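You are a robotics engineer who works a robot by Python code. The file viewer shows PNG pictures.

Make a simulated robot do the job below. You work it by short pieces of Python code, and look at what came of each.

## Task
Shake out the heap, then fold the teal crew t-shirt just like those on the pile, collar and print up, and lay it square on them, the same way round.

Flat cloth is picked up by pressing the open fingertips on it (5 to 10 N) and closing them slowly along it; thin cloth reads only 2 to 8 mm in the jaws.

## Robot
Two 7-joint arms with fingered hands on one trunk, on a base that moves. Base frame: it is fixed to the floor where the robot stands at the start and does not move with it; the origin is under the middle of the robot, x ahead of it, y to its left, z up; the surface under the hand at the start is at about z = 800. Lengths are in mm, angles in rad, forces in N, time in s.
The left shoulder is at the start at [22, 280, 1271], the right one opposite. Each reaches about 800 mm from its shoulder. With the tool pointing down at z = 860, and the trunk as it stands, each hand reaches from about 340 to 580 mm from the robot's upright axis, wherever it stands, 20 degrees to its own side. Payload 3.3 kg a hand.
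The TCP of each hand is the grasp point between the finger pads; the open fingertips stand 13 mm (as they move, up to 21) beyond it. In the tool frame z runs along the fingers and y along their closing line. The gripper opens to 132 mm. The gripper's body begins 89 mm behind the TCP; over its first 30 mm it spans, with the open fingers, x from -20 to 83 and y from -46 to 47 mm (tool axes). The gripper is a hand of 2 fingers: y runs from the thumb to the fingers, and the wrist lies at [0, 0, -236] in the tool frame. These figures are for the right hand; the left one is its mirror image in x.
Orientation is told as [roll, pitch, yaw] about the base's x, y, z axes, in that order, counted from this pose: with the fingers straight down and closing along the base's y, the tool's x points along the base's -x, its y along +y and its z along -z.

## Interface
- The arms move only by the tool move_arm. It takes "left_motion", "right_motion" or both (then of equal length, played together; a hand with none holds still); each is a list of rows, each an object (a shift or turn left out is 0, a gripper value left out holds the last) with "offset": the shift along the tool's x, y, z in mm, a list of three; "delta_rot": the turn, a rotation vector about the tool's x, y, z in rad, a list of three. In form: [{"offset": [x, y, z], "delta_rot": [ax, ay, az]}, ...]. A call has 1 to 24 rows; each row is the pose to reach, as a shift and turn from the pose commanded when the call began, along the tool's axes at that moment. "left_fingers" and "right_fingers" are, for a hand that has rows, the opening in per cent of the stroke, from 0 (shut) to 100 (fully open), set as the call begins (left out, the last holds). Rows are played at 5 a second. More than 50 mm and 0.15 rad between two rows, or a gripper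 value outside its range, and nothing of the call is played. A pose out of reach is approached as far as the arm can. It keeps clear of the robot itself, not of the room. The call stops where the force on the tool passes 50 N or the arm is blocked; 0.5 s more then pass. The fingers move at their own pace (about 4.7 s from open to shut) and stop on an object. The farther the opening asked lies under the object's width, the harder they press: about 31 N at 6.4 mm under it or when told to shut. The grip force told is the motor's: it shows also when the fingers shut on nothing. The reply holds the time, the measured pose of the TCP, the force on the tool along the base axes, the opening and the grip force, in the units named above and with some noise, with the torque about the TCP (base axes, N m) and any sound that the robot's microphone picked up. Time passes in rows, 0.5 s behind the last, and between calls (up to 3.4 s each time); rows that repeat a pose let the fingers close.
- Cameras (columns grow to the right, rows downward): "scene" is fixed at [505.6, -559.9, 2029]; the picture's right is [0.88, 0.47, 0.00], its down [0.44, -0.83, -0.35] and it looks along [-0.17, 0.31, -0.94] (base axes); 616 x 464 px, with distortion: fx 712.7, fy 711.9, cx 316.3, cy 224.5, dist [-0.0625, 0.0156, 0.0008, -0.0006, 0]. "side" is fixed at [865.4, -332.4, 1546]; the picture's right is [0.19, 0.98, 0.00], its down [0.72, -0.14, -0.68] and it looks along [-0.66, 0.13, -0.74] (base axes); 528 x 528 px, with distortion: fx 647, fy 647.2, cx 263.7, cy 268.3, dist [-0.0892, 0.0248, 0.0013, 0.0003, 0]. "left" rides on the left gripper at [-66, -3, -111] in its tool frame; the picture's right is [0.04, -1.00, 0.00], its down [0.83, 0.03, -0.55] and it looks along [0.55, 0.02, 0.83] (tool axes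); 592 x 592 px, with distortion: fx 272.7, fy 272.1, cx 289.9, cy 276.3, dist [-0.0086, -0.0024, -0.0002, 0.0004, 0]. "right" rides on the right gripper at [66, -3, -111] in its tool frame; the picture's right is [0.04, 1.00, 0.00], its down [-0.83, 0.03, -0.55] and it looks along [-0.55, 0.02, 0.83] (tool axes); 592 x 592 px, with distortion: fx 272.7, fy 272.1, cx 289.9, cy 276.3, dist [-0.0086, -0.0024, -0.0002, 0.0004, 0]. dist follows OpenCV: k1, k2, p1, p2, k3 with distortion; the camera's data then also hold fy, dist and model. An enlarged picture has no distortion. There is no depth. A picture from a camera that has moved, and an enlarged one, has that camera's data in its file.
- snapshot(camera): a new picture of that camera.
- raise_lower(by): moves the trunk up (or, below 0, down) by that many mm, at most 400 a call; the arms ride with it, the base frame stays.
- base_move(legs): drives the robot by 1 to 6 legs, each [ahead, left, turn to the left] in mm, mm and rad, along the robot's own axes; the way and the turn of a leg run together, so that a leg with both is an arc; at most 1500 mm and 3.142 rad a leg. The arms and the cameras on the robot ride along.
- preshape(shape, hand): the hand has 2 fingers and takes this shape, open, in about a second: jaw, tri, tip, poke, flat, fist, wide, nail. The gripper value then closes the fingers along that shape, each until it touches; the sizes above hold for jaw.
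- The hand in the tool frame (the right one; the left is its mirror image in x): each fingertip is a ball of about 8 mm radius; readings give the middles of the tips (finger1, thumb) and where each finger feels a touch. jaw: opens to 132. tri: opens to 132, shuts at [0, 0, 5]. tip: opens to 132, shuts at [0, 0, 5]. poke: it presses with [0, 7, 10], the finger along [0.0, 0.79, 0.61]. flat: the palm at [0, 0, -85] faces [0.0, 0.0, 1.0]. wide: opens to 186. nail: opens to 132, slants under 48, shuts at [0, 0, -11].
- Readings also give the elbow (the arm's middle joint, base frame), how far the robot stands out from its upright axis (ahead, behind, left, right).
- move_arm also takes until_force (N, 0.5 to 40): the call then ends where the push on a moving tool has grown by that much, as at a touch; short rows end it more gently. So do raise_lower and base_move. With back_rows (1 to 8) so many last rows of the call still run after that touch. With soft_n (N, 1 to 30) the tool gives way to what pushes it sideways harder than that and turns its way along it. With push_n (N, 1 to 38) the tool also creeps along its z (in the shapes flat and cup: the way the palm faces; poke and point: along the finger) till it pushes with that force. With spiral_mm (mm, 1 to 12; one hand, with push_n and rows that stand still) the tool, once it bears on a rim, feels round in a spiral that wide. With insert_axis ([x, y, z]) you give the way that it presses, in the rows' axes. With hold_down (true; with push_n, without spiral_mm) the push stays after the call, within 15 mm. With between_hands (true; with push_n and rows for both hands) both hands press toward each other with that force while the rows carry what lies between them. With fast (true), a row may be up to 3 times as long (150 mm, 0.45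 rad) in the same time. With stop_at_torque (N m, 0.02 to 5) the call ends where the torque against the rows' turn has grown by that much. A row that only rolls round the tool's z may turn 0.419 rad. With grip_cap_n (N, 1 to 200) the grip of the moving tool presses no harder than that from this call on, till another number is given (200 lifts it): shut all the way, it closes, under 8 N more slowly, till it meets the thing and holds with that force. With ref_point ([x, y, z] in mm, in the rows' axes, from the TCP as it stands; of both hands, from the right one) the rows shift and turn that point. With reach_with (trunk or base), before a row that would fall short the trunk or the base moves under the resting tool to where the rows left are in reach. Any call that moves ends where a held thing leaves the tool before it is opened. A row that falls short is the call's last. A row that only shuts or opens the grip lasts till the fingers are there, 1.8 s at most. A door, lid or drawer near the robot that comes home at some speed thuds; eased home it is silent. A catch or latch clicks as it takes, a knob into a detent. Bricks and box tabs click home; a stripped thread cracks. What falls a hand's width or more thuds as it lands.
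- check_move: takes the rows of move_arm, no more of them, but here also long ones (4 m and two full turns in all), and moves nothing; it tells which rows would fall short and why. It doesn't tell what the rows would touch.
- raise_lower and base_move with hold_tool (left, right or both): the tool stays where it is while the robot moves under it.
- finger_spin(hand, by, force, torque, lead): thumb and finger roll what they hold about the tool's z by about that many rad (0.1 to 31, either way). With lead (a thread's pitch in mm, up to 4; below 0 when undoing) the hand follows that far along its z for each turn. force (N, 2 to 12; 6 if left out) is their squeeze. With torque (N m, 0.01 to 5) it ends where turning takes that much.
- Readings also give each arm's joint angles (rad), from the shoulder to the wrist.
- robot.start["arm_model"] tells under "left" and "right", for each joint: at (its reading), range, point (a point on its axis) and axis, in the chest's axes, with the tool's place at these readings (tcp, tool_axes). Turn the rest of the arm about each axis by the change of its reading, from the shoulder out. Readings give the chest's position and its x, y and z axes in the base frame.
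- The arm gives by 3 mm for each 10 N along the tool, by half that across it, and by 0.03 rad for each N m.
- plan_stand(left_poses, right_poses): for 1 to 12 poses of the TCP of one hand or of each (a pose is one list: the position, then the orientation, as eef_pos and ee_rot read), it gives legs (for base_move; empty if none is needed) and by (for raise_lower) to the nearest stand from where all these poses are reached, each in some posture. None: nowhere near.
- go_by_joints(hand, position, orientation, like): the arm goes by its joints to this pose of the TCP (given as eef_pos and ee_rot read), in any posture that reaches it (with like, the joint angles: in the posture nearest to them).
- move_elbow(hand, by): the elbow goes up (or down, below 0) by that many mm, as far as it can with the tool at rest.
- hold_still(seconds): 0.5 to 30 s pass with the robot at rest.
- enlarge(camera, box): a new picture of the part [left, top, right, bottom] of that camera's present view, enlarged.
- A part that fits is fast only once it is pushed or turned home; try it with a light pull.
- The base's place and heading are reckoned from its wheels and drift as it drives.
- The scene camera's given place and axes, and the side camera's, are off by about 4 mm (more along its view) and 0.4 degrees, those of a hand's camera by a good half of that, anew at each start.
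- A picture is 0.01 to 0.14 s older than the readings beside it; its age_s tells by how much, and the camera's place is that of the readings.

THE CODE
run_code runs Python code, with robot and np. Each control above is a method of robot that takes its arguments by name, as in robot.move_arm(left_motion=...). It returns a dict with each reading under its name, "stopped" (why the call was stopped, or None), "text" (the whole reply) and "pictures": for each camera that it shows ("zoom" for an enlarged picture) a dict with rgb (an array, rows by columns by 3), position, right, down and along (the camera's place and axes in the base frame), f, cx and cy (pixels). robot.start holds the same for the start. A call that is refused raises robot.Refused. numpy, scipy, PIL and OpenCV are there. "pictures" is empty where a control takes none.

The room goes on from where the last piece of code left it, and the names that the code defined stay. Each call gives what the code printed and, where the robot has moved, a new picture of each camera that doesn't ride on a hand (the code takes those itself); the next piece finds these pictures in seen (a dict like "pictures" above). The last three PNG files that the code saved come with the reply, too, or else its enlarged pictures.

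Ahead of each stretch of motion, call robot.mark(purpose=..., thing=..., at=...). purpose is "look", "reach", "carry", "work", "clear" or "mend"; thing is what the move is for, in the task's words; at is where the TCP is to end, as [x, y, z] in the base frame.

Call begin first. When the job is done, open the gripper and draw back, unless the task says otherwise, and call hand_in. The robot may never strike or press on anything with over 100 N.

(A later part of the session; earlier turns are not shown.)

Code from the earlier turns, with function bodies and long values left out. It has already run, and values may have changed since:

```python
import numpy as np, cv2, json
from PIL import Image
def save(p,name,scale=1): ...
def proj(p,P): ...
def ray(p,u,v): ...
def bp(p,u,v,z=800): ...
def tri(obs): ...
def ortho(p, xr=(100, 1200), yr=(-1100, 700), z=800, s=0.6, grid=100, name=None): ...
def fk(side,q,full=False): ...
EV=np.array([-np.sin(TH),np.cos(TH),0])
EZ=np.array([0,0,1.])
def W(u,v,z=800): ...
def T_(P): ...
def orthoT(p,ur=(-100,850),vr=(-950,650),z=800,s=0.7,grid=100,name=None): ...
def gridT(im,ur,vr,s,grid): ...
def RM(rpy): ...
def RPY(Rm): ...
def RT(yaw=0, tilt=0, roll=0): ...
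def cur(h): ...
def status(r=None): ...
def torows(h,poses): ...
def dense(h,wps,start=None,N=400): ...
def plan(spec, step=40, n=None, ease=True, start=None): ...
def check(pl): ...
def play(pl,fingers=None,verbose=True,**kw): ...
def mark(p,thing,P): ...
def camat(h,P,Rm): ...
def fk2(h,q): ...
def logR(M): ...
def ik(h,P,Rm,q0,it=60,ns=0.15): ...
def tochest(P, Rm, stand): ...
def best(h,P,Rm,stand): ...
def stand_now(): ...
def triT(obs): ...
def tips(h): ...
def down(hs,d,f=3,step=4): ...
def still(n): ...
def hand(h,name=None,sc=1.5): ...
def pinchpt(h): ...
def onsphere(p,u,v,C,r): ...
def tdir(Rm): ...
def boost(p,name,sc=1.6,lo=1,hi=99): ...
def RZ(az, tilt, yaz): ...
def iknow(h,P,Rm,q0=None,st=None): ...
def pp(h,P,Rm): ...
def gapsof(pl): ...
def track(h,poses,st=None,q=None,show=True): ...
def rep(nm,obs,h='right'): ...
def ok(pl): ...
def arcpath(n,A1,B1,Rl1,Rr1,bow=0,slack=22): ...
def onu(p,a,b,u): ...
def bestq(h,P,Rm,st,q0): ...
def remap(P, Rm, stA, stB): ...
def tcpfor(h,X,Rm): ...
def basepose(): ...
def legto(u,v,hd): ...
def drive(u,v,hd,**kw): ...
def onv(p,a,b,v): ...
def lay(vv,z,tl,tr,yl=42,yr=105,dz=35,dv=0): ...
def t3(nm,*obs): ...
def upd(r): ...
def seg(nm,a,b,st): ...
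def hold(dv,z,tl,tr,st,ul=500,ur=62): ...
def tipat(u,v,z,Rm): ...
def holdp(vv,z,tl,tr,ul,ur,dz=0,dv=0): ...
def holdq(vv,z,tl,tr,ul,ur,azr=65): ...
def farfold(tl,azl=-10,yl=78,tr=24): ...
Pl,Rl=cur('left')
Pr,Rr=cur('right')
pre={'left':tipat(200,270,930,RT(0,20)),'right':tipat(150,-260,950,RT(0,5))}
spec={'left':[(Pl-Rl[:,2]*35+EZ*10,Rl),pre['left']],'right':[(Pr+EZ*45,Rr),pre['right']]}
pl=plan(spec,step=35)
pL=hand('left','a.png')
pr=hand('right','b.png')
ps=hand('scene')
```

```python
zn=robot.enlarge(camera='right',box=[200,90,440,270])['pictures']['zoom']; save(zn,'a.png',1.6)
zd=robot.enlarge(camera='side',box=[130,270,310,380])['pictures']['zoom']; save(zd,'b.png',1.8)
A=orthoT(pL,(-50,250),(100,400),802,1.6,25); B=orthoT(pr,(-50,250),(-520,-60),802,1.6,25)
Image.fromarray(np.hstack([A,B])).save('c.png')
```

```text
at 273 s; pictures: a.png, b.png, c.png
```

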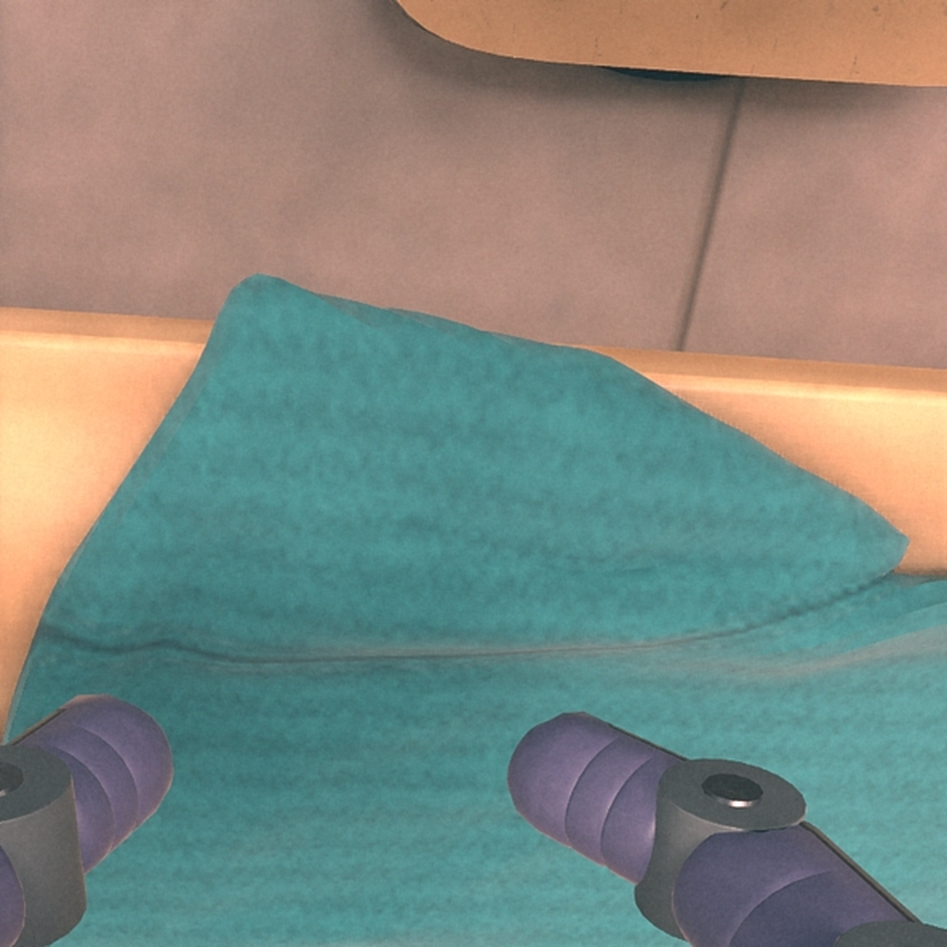

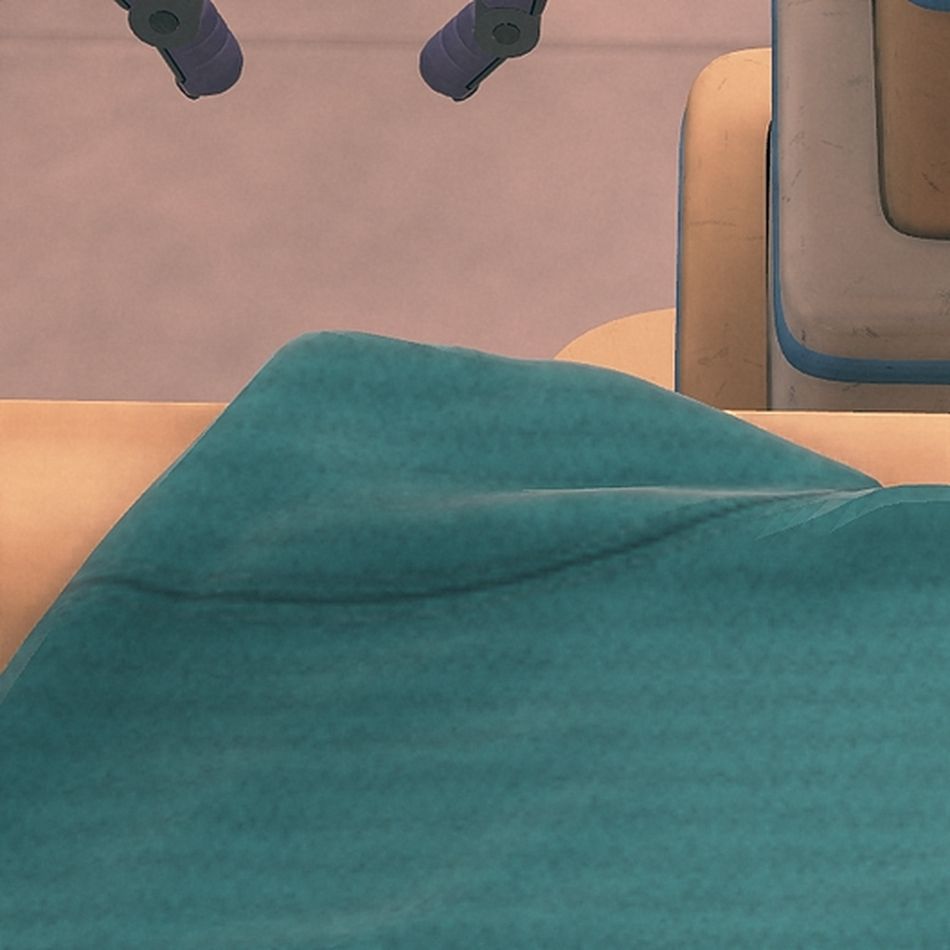

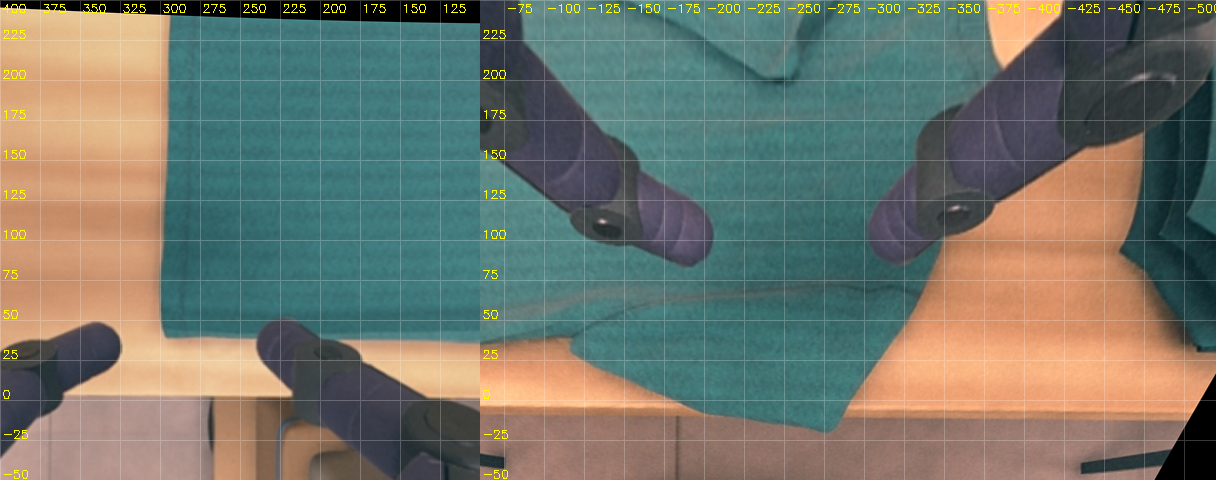

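```python
Rl=RT(0,26); Rr=RT(-25,4)
gl=tipat(53,280,821,Rl); gr=tipat(20,-291,821,Rr)
spec={'left':[tipat(53,279,860,Rl),gl],'right':[tipat(19,-288,860,Rr),gr]}
pl=plan(spec,step=30)
track('left',pl['left']); track('right',pl['right'])
mark('reach','near side of the t-shirt',gr[0])
if ok(pl):
    play(pl,fingers={'left':24,'right':24})
    print(tips('left'),tips('right'))
    zl=robot.enlarge(camera='left',box=[190,150,390,350])['pictures']['zoom']; save(zl,'a.png',1.4)
    zr=robot.enlarge(camera='right',box=[190,150,390,350])['pictures']['zoom']; save(zr,'b.png',1.4)
```

```text
left maxerr 0.0 minmargin 0.03 qend [ 1.67  0.79 -2.14  2.37 -1.12 -0.75 -1.66]
right maxerr 0.0 minmargin 0.17 qend [ 1.8   0.7  -2.15  2.17 -1.13 -0.16  1.83]
8 rows; every row is in reach
left fingertips at the last pose, as now bent (base frame): [[431.0, 227.0, 821.0], [419.0, 169.0, 822.0]]
right fingertips at the last pose, as now bent (base frame): [[295.0, -330.0, 821.0], [260.0, -378.0, 822.0]]
left uvz [ 50.6 280.4 825.9] rpyT [ -0.  -26.1   0.1] F [-0.7, 0.2, 0.0] gap 31.4 gf 0.1 q [1.73, 0.792, -2.171, 2.389, -1.105, -0.754, -1.651]
right uvz [  19.  -290.7  826. ] rpyT [  0.3  -4.  -25.1] F [0.2, -0.4, 0.1] gap 32.0 gf 0.0 q [1.826, 0.707, -2.133, 2.199, -1.15, -0.169, 1.859]
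t 275.3 stopped None base [22.2, -10.2, -0.207] chest [32.3, -13.8, 1181.6]
[[ 53.5 305.1 821.1]
 [ 52.6 256.1 822. ]] [[  29.2 -269.1  820.8]
 [   9.1 -312.6  822.6]]
at 275 s; pictures: scene, side, a.png, b.png
```

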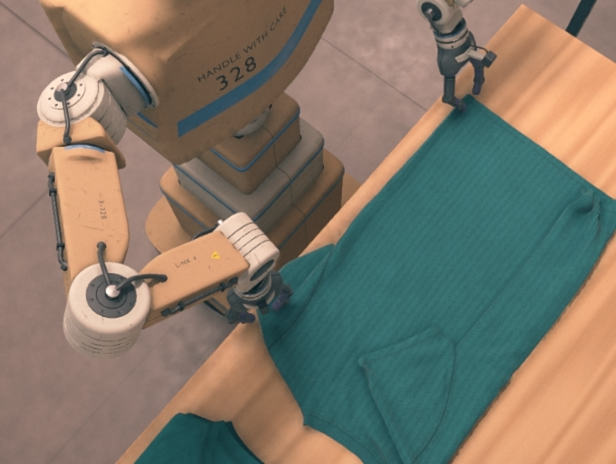

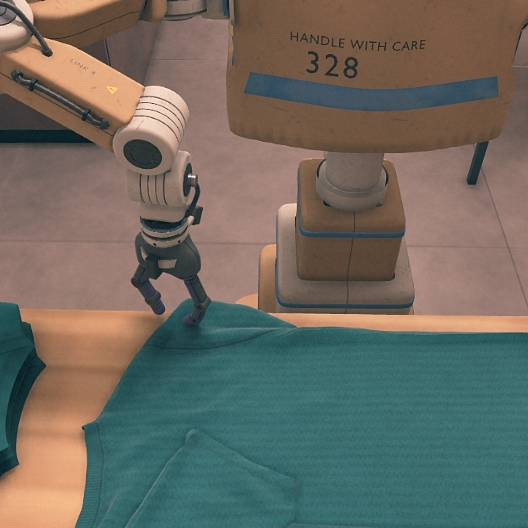

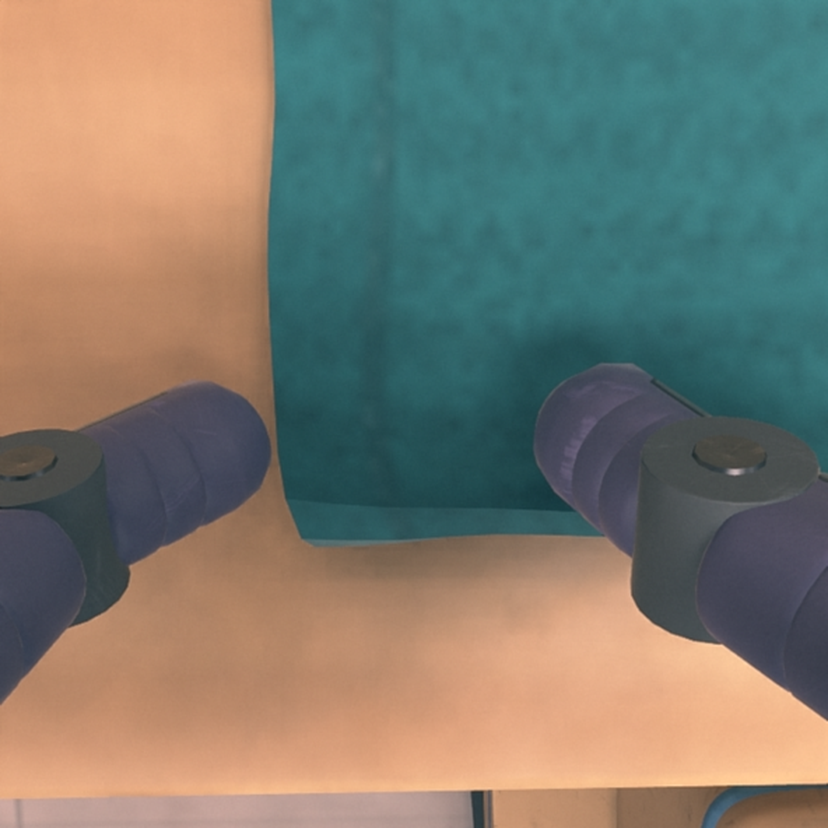

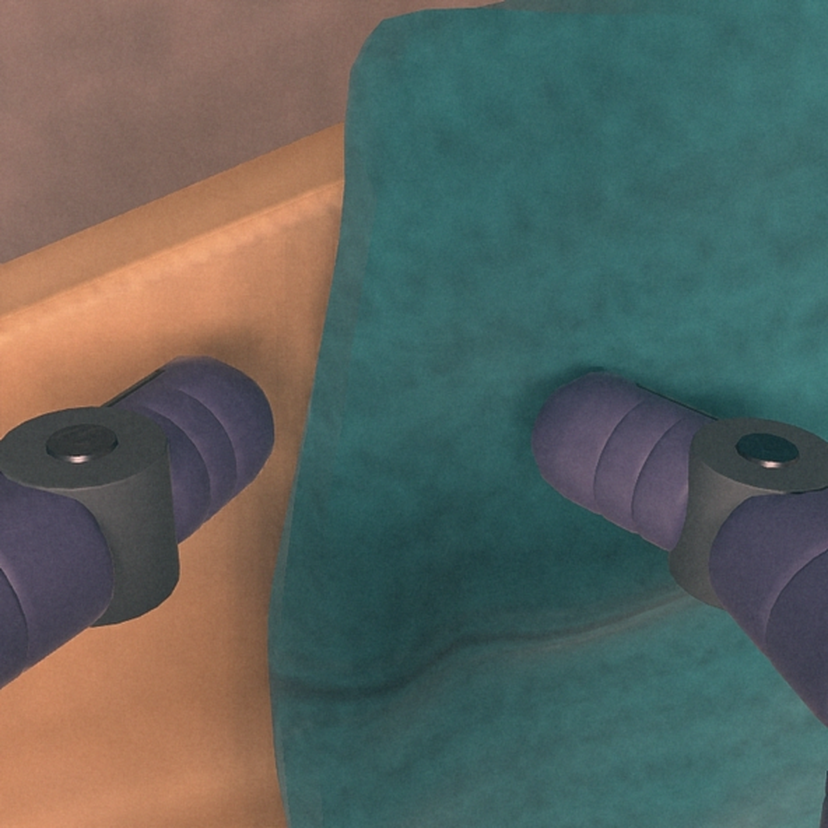

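```python
down(['left','right'],15,f=3,step=3)
r=upd(robot.move_arm(left_motion=still(3),right_motion=still(3),push_n=5)); status()
r=upd(robot.move_arm(left_motion=still(7),right_motion=still(7),left_fingers=0,right_fingers=0,push_n=5)); status()
print(tips('left'),tips('right'))
zl=robot.enlarge(camera='left',box=[190,150,390,350])['pictures']['zoom']; save(zl,'a.png',1.4)
zr=robot.enlarge(camera='right',box=[190,150,390,350])['pictures']['zoom']; save(zr,'b.png',1.4)
```

```text
STOP stopped in row 5 (right hand): the force on the tool changed by as much as was asked; the commanded pose now lies on the row's line, as far along as the tool got
left uvz [ 50.9 280.3 815.9] rpyT [ -0.  -26.1   0.1] F [-0.4, 0.1, 0.6] gap 31.7 gf 0.0 q [1.682, 0.798, -2.173, 2.356, -1.066, -0.785, -1.705]
right uvz [  19.7 -290.5  816.4] rpyT [  0.3  -4.  -25.1] F [0.2, 0.1, 1.3] gap 32.6 gf 0.1 q [1.784, 0.703, -2.136, 2.173, -1.134, -0.199, 1.836]
t 276.9 stopped stopped in row 5 (right hand): the force on the tool changed by as much as was asked; the commanded pose now lies on the row's line, as far along as the tool got base [22.2, -10.2, -0.207] chest [32.2, -13.6, 1183.8]
left uvz [ 51.7 280.  815.1] rpyT [ -0.1 -26.1   0.1] F [-1.4, 0.6, 4.3] gap 31.0 gf 0.0 q [1.677, 0.801, -2.171, 2.349, -1.056, -0.787, -1.719]
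right uvz [  19.9 -290.1  816.1] rpyT [  0.5  -4.1 -25. ] F [0.8, 0.4, 5.4] gap 31.0 gf 0.1 q [1.782, 0.705, -2.135, 2.171, -1.131, -0.201, 1.833]
t 277.7 stopped None base [22.2, -10.2, -0.207] chest [31.5, -13.4, 1184.0]
left uvz [ 52.5 279.1 815. ] rpyT [ -0.2 -26.2   0.1] F [-1.6, -0.5, 6.1] gap 0.0 gf 31.2 q [1.674, 0.801, -2.169, 2.347, -1.054, -0.787, -1.721]
right uvz [  19.5 -291.   813.8] rpyT [  0.4  -4.  -25. ] F [0.2, 1.2, 3.9] gap 3.8 gf 30.9 q [1.775, 0.705, -2.136, 2.166, -1.129, -0.204, 1.826]
t 281.6 stopped None base [22.2, -10.2, -0.207] chest [31.5, -13.7, 1183.9]
[[ 55.4 283.7 809.9]
 [ 53.9 268.  812.6]] [[  24.9 -279.1  809.7]
 [  19.2 -292.   810.4]]
at 282 s; pictures: scene, side, a.png, b.png
```

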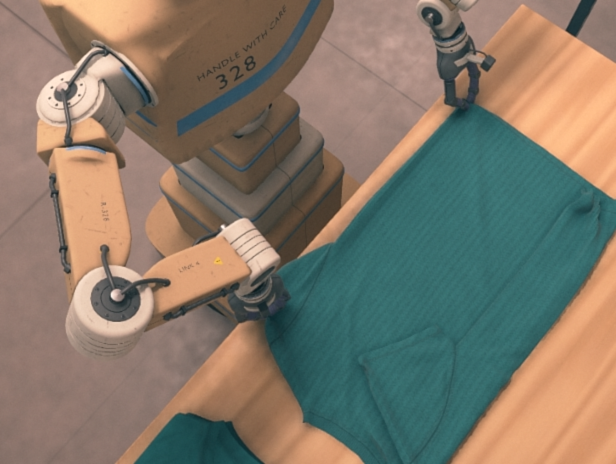

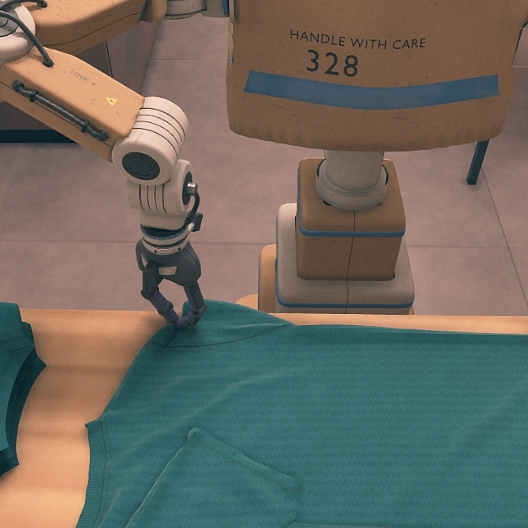

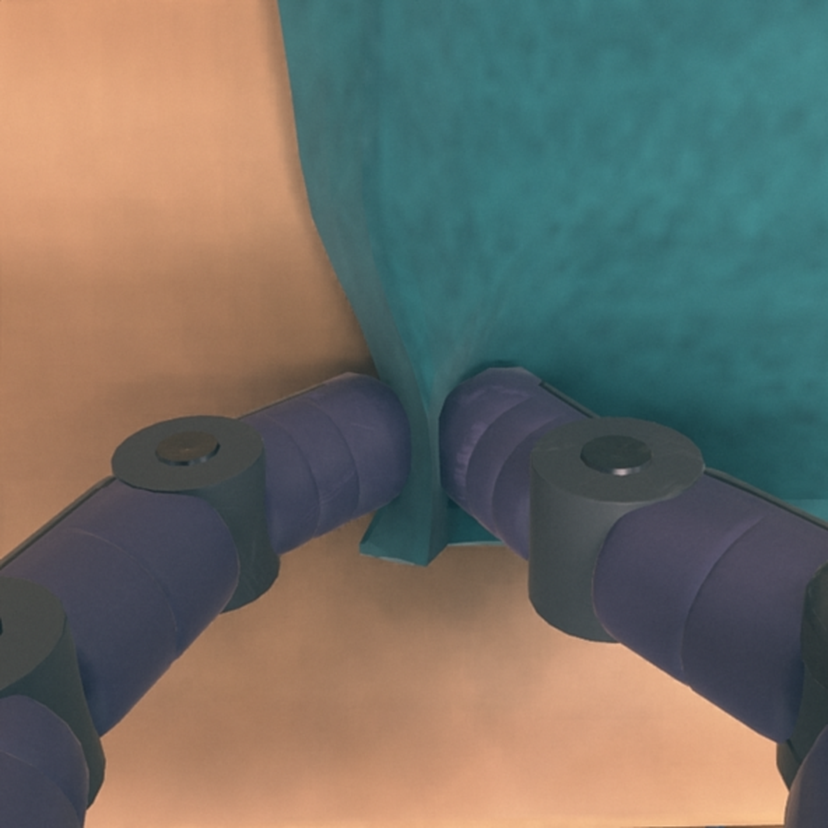

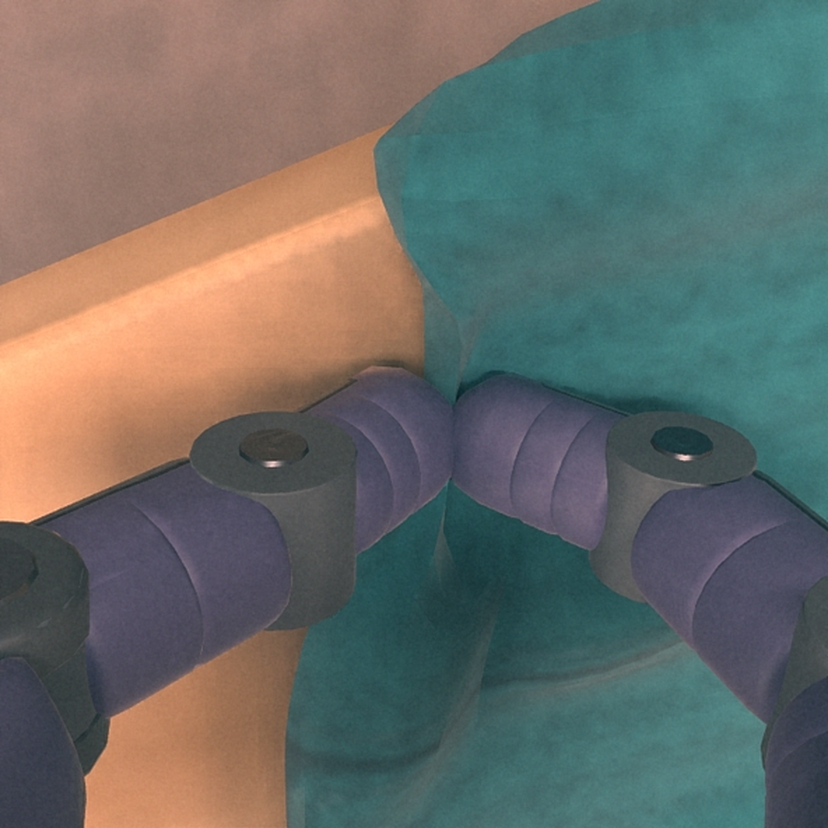

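```python
print(T_(pinchpt('left')).round(1),T_(pinchpt('right')).round(1))
mark('work','near side of the t-shirt',W(250,-288,830))
spec={'left':[tcpfor('left',W(68,278,838),RT(0,22))],'right':[tcpfor('right',W(38,-287,845),RT(-23,5))]}
pl=plan(spec,step=12)
if ok(pl):
    play(pl)
    zl=robot.enlarge(camera='left',box=[140,100,440,400])['pictures']['zoom']; save(zl,'a.png',1.4)
    zr=robot.enlarge(camera='right',box=[140,100,440,400])['pictures']['zoom']; save(zr,'b.png',1.4)
    zd=robot.enlarge(camera='side',box=[120,240,310,380])['pictures']['zoom']; save(zd,'c.png',1.6)
```

```text
[ 54.7 275.9 811.2] [  22.1 -285.6  810. ]
5 rows; every row is in reach
left fingertips at the last pose, as now bent (base frame): [[442.0, 202.0, 835.0], [438.0, 187.0, 836.0]]
right fingertips at the last pose, as now bent (base frame): [[301.0, -348.0, 842.0], [293.0, -359.0, 844.0]]
STOP stopped in row 5 (right hand): the held thing left the tool; the commanded pose is now the measured one
left uvz [ 65.7 282.4 840.1] rpyT [  0.3 -21.9  -0.1] F [-0.5, -0.1, 0.1] gap 0.0 gf 14.4 q [1.787, 0.805, -2.117, 2.311, -1.124, -0.553, -1.724]
right uvz [  35.3 -292.6  846.6] rpyT [ -0.5  -4.8 -23.2] F [0.2, 0.2, -0.2] gap 0.0 gf 0.0 q [1.864, 0.7, -2.094, 2.162, -1.196, -0.105, 1.812]
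t 283.0 stopped stopped in row 5 (right hand): the held thing left the tool; the commanded pose is now the measured one base [22.2, -10.2, -0.207] chest [32.3, -13.9, 1183.8]
at 283 s; pictures: scene, side, a.png, b.png, c.png
```

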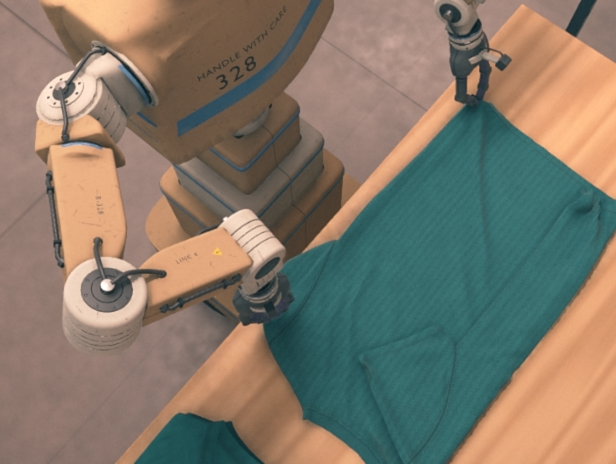

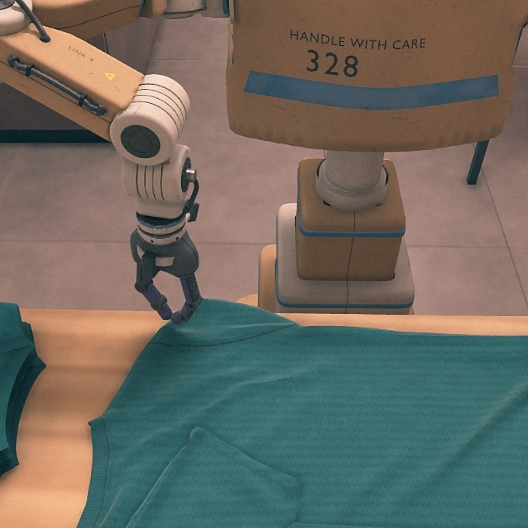

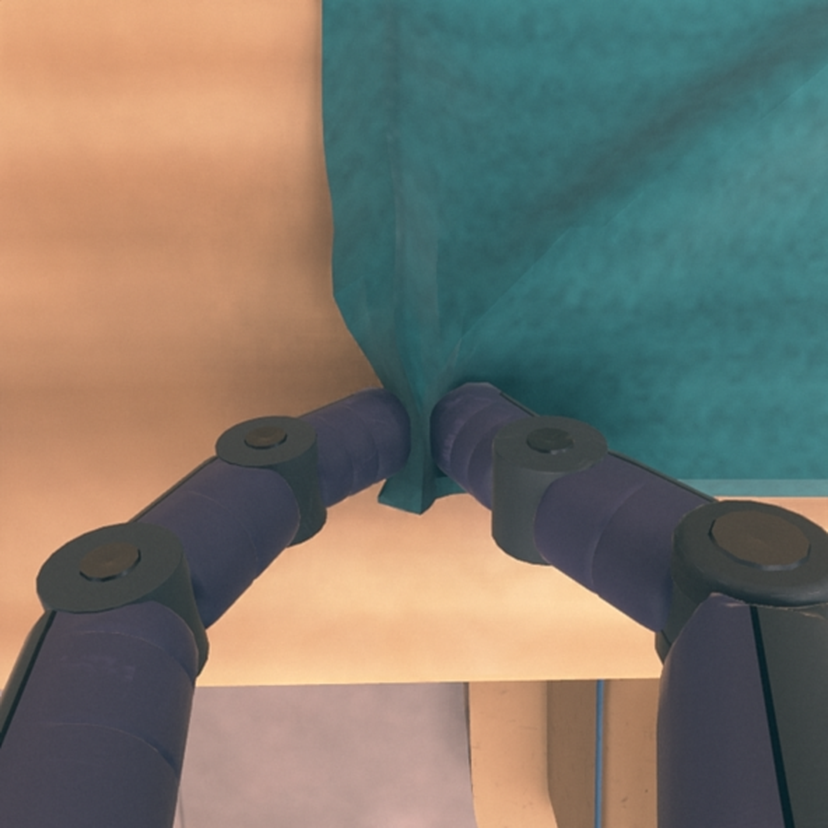

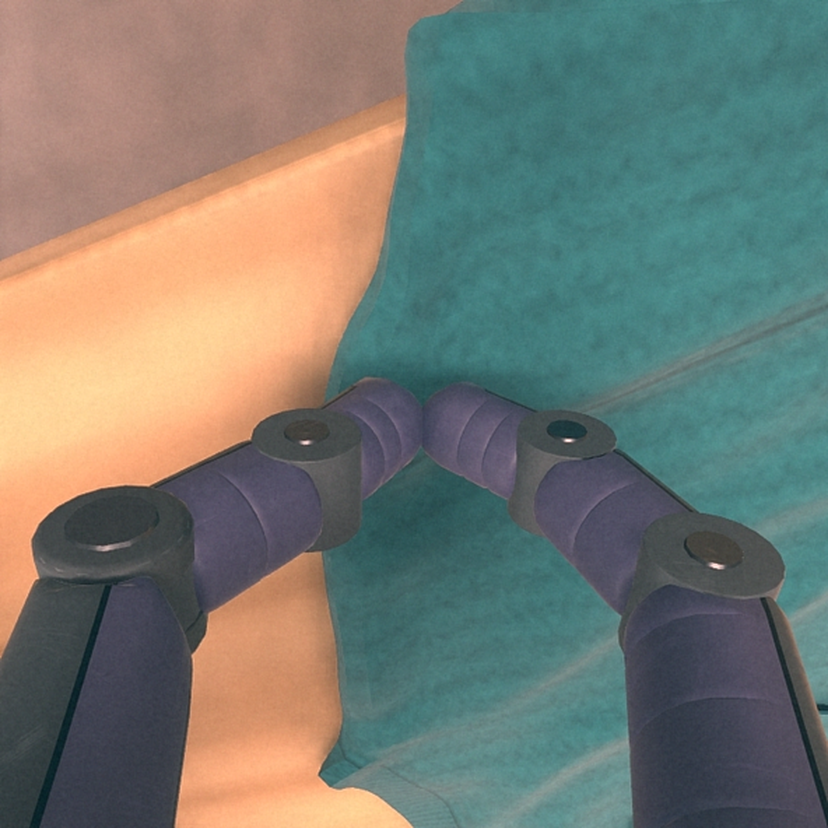

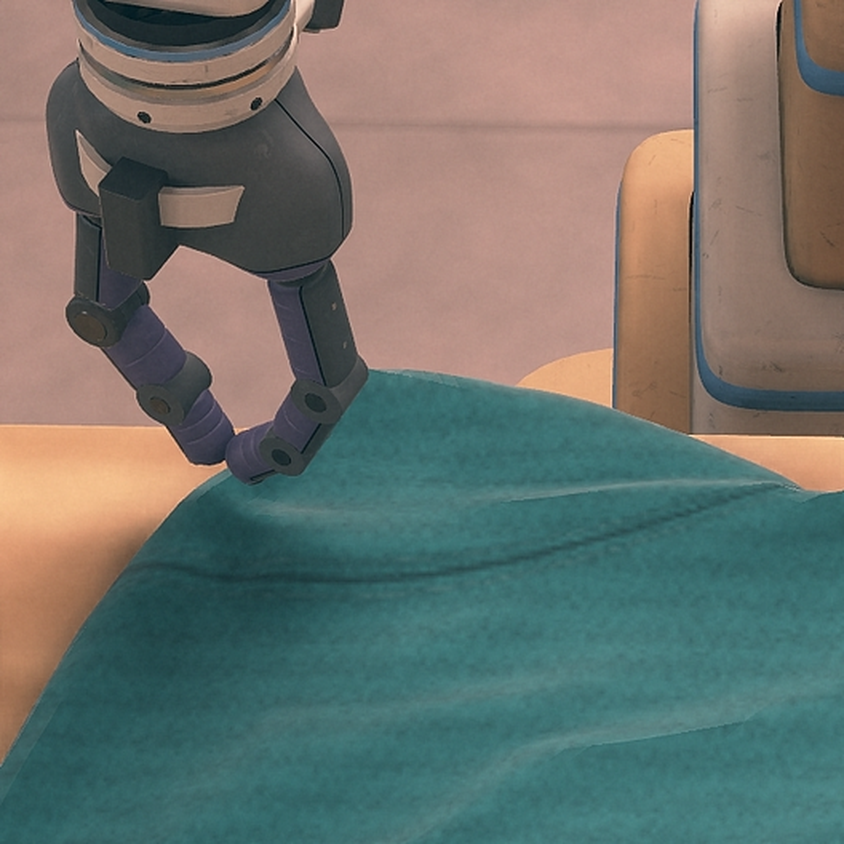

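```python
ps=hand('scene'); pr=hand('right')
c=orthoT(ps,(-100,500),(-550,450),803,0.95,50,'a.png')
B=orthoT(pr,(-50,250),(-520,-60),806,2,25,'b.png')
print(tips('right'))
```

```text
[[  40.7 -282.2  840.7]
 [  34.9 -294.3  841.6]]
at 283 s; pictures: a.png, b.png
```

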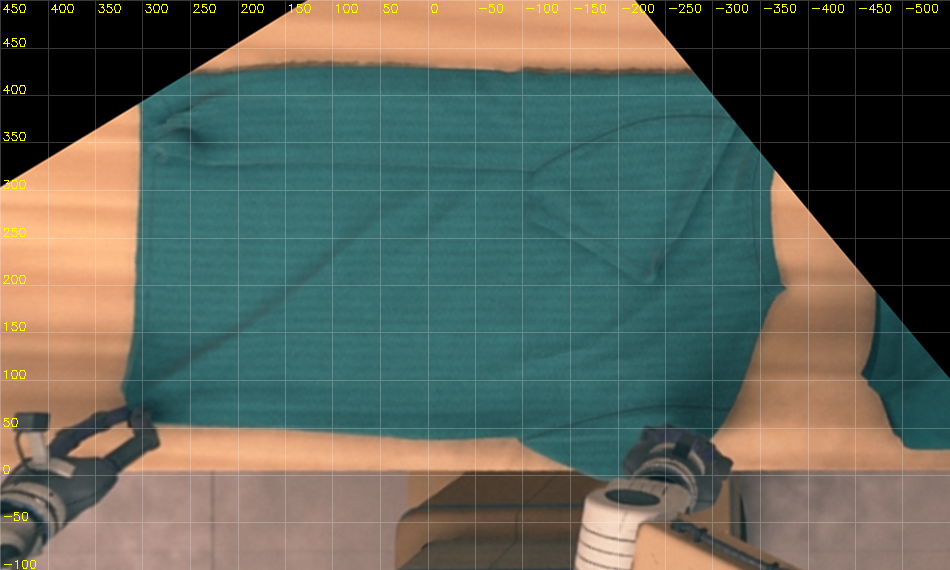

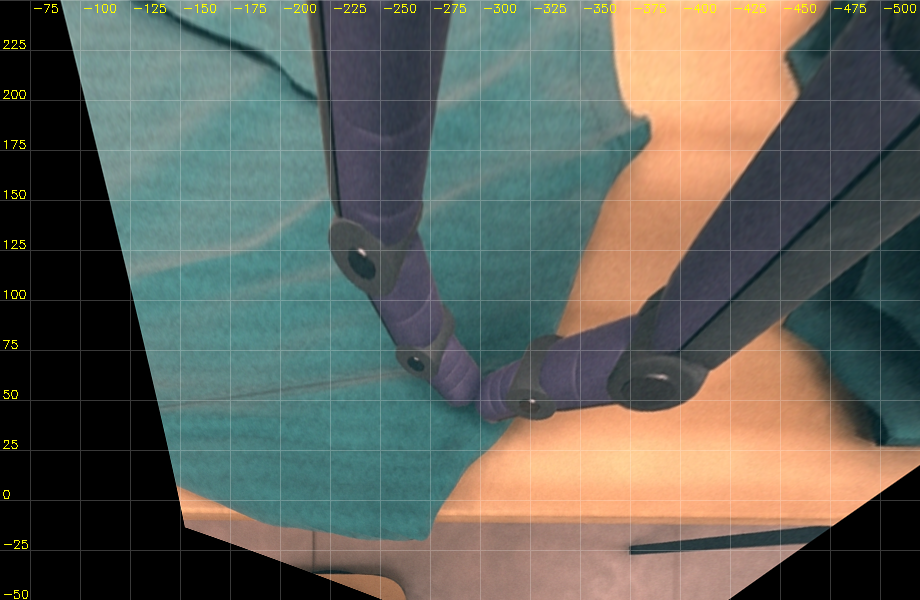

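```python
Rr=RT(-8,4)
gr=tipat(15,-256,822,Rr)
pl=plan({'right':[tipat(22,-266,840,RT(-13,4)),gr]},step=9)
mark('mend','near sleeve of the t-shirt',gr[0])
if ok(pl):
    Pl,Rl=cur('left'); pl['left']=[(Pl,Rl)]*len(pl['right'])
    play(pl,fingers={'right':33,'left':0})
    print(tips('right'))
    zr=robot.enlarge(camera='right',box=[170,130,410,370])['pictures']['zoom']; save(zr,'a.png',1.4)
```

```text
11 rows; every row is in reach
right fingertips at the last pose, as now bent (base frame): [[283.0, -310.0, 821.0], [278.0, -324.0, 822.0]]
left uvz [ 65.7 282.5 839.9] rpyT [  0.3 -21.9  -0.1] F [-0.5, 0.0, 0.0] gap 0.0 gf 14.3 q [1.787, 0.805, -2.117, 2.311, -1.124, -0.555, -1.723]
right uvz [  14.4 -255.6  826.5] rpyT [-0.1 -3.8 -8. ] F [0.3, 0.0, 0.0] gap 44.2 gf 0.0 q [1.785, 0.604, -2.082, 2.208, -1.161, -0.178, 1.679]
t 285.9 stopped None base [22.2, -10.2, -0.207] chest [32.5, -13.7, 1183.8]
[[  19.2 -225.9  821.8]
 [  10.7 -284.9  821.5]]
at 286 s; pictures: scene, side, a.png
```

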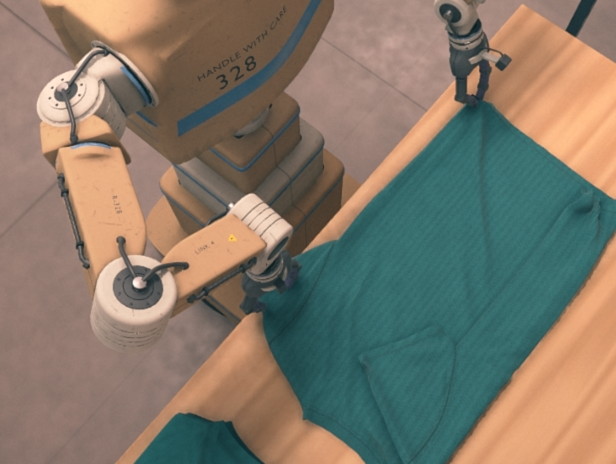

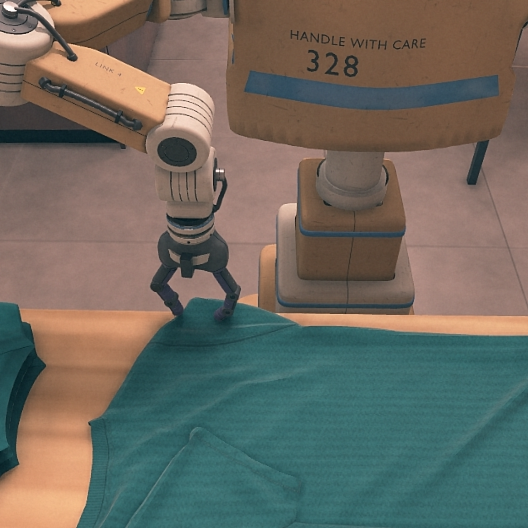

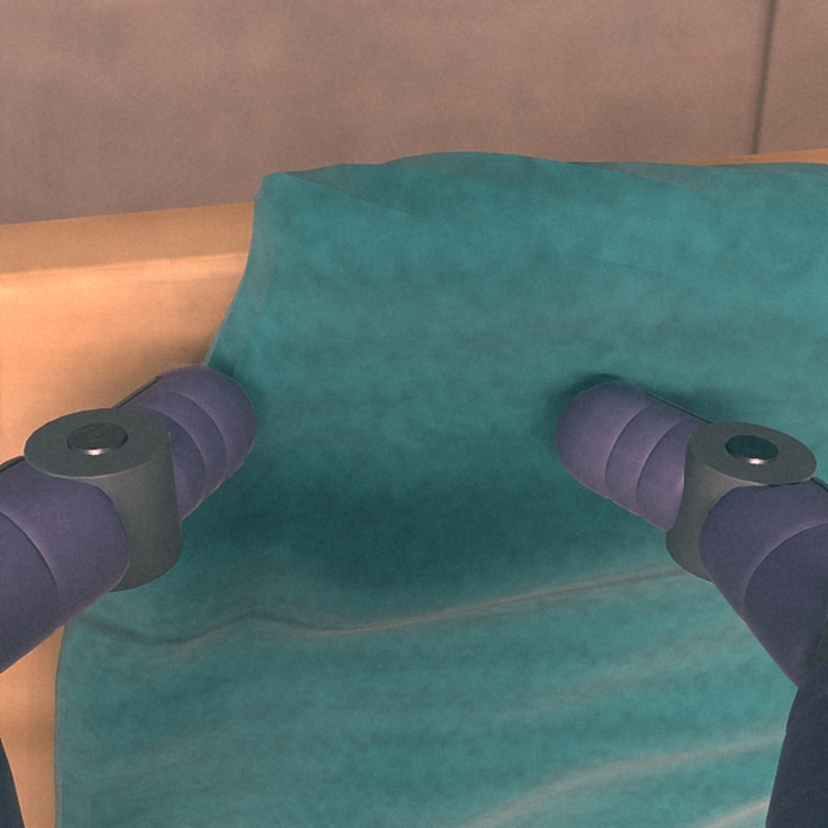

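```python
P,Rm=cur('right')
rows=[(P+EV*min(9,3*(i+1))-EZ*max(0,2.5*(i-1)),Rm) for i in range(8)]
play({'right':rows},until_force=3)
r=upd(robot.move_arm(right_motion=still(2),push_n=5)); status()
r=upd(robot.move_arm(right_motion=still(9),right_fingers=0,push_n=5)); status()
print(tips('right'))
zr=robot.enlarge(camera='right',box=[170,130,410,370])['pictures']['zoom']; save(zr,'a.png',1.4)
```

```text
STOP stopped in row 8 (right hand): the force on the tool changed by as much as was asked; the commanded pose now lies on the row's line, as far along as the tool got
left uvz [ 65.6 282.7 839.8] rpyT [  0.3 -21.9  -0.1] F [-0.4, -0.3, -0.1] gap 0.0 gf 13.9 q [1.787, 0.805, -2.117, 2.309, -1.122, -0.555, -1.723]
right uvz [  14.9 -246.1  817.1] rpyT [ 0.1 -3.8 -8. ] F [0.4, 0.5, 2.2] gap 43.8 gf 0.0 q [1.751, 0.571, -2.079, 2.182, -1.152, -0.201, 1.688]
t 288.1 stopped stopped in row 8 (right hand): the force on the tool changed by as much as was asked; the commanded pose now lies on the row's line, as far along as the tool got base [22.2, -10.2, -0.207] chest [32.3, -13.3, 1183.8]
left uvz [ 65.6 282.7 839.9] rpyT [  0.3 -21.9  -0.1] F [-0.6, -0.2, -0.1] gap 0.0 gf 13.5 q [1.787, 0.805, -2.117, 2.311, -1.122, -0.555, -1.723]
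right uvz [  15.  -246.1  817.2] rpyT [ 0.1 -3.9 -8. ] F [-0.4, 0.7, 3.9] gap 43.2 gf 0.1 q [1.751, 0.571, -2.079, 2.18, -1.152, -0.201, 1.686]
t 288.6 stopped None base [22.2, -10.2, -0.207] chest [32.2, -13.3, 1183.9]
left uvz [ 65.7 282.7 839.8] rpyT [  0.3 -21.9  -0.1] F [-0.6, -0.4, -0.2] gap 0.0 gf 13.3 q [1.787, 0.805, -2.117, 2.309, -1.122, -0.555, -1.724]
right uvz [  15.1 -246.3  815.5] rpyT [ 0.1 -3.9 -8.2] F [1.0, 1.0, 4.3] gap 7.0 gf 30.8 q [1.745, 0.571, -2.079, 2.178, -1.152, -0.208, 1.686]
t 292.6 stopped None base [22.2, -10.2, -0.207] chest [32.3, -13.3, 1183.8]
[[  17.1 -229.9  811.8]
 [  15.  -247.   812.6]]
at 293 s; pictures: scene, side, a.png
```

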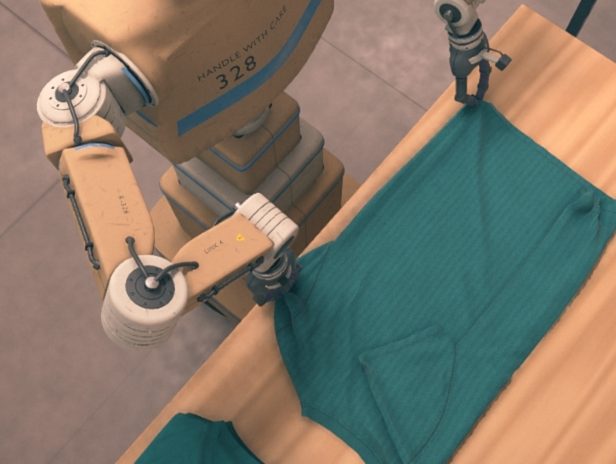

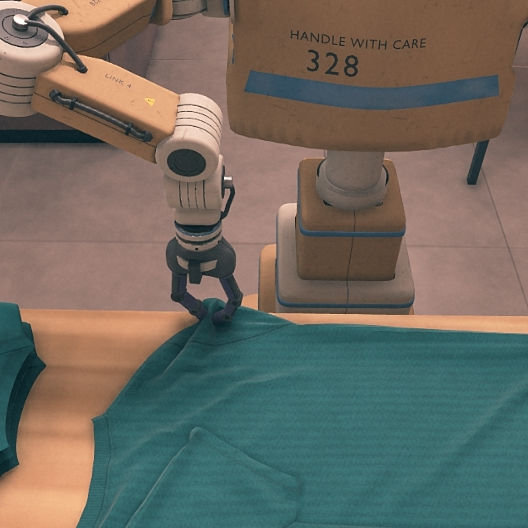

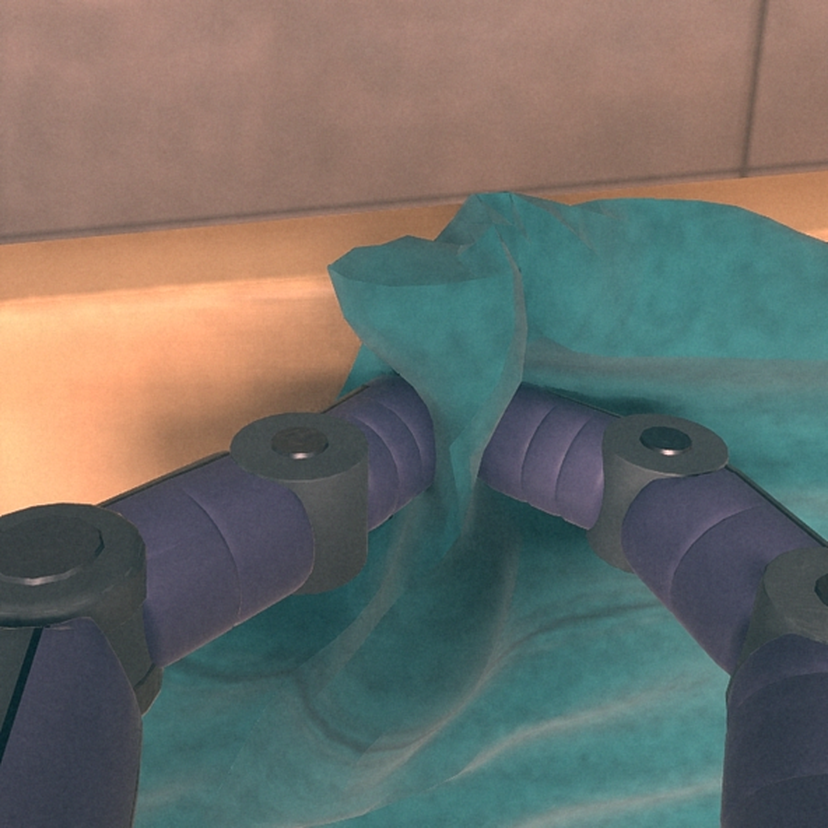

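```python
def nearfold(tl,tr):
    L=[(100,278,868),(145,278,890),(195,278,868),(222,278,830)]
    R=[(70,-248,875),(138,-252,918),(205,-252,888),(243,-252,836)]
    fr=[.25,.5,.75,1]
    return {'left':[tcpfor('left',W(*p),RT(0,22+(tl-22)*f)) for p,f in zip(L,fr)],
            'right':[tcpfor('right',W(*p),RT(-8+8*f,4+(tr-4)*f)) for p,f in zip(R,fr)]}
for tl,tr in[(0,4),(-6,0),(-12,-5)]:
    pl=plan(nearfold(tl,tr),step=20); print(tl,tr); track('left',pl['left']); track('right',pl['right'])
pl=plan(nearfold(-3,3),step=20); print(gapsof(pl))
mark('work','near side of the t-shirt',pl['right'][-1][0])
if ok(pl):
    play(pl)
    ps=hand('scene'); pL=hand('left','a.png'); pr=hand('right','b.png')
    c=orthoT(ps,(-100,500),(-550,450),803,0.95,50,'c.png')
```

```text
0 4
left maxerr 0.0 minmargin 0.23 qend [ 1.67  0.2  -2.29  0.81 -1.1   0.54 -2.44]
right maxerr 0.0 minmargin 0.33 qend [ 1.64  0.12 -2.24  0.7  -1.1   0.49  0.7 ]
-6 0
left maxerr 13.6 minmargin 0.00 qend [ 1.64  0.06 -2.57  0.6  -1.01  0.89 -2.41]
right maxerr 0.0 minmargin 0.00 qend [ 1.62 -0.01 -2.56  0.53 -0.96  0.85  0.79]
-12 -5
left maxerr 74.2 minmargin 0.00 qend [ 1.66  0.07 -2.57  0.65 -0.96  0.99 -2.34]
right maxerr 52.4 minmargin 0.00 qend [ 1.69  0.03 -2.57  0.71 -0.85  0.88  0.94]
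[521, 523, 524, 525, 526, 528, 529, 530, 530, 530, 530, 530, 530, 530, 530, 530, 530]
17 rows; every row is in reach
left fingertips at the last pose, as now bent (base frame): [[592.0, 170.0, 830.0], [589.0, 154.0, 831.0]]
right fingertips at the last pose, as now bent (base frame): [[506.0, -352.0, 834.0], [503.0, -369.0, 835.0]]
left uvz [222.3 281.5 836.2] rpyT [ 0.1  2.7 -0. ] F [-0.2, -0.9, -0.1] gap 0.0 gf 14.0 q [1.672, 0.141, -2.321, 0.651, -1.173, 0.639, -2.539]
right uvz [ 243.1 -259.4  838.4] rpyT [-0.1 -3.4  0.1] F [0.2, 0.9, -0.2] gap 7.0 gf 31.0 q [1.698, 0.127, -2.258, 0.766, -1.082, 0.499, 0.749]
t 297.1 stopped None base [22.2, -10.2, -0.207] chest [34.1, -14.1, 1184.0]
at 297 s; pictures: scene, side, a.png, b.png, c.png
```

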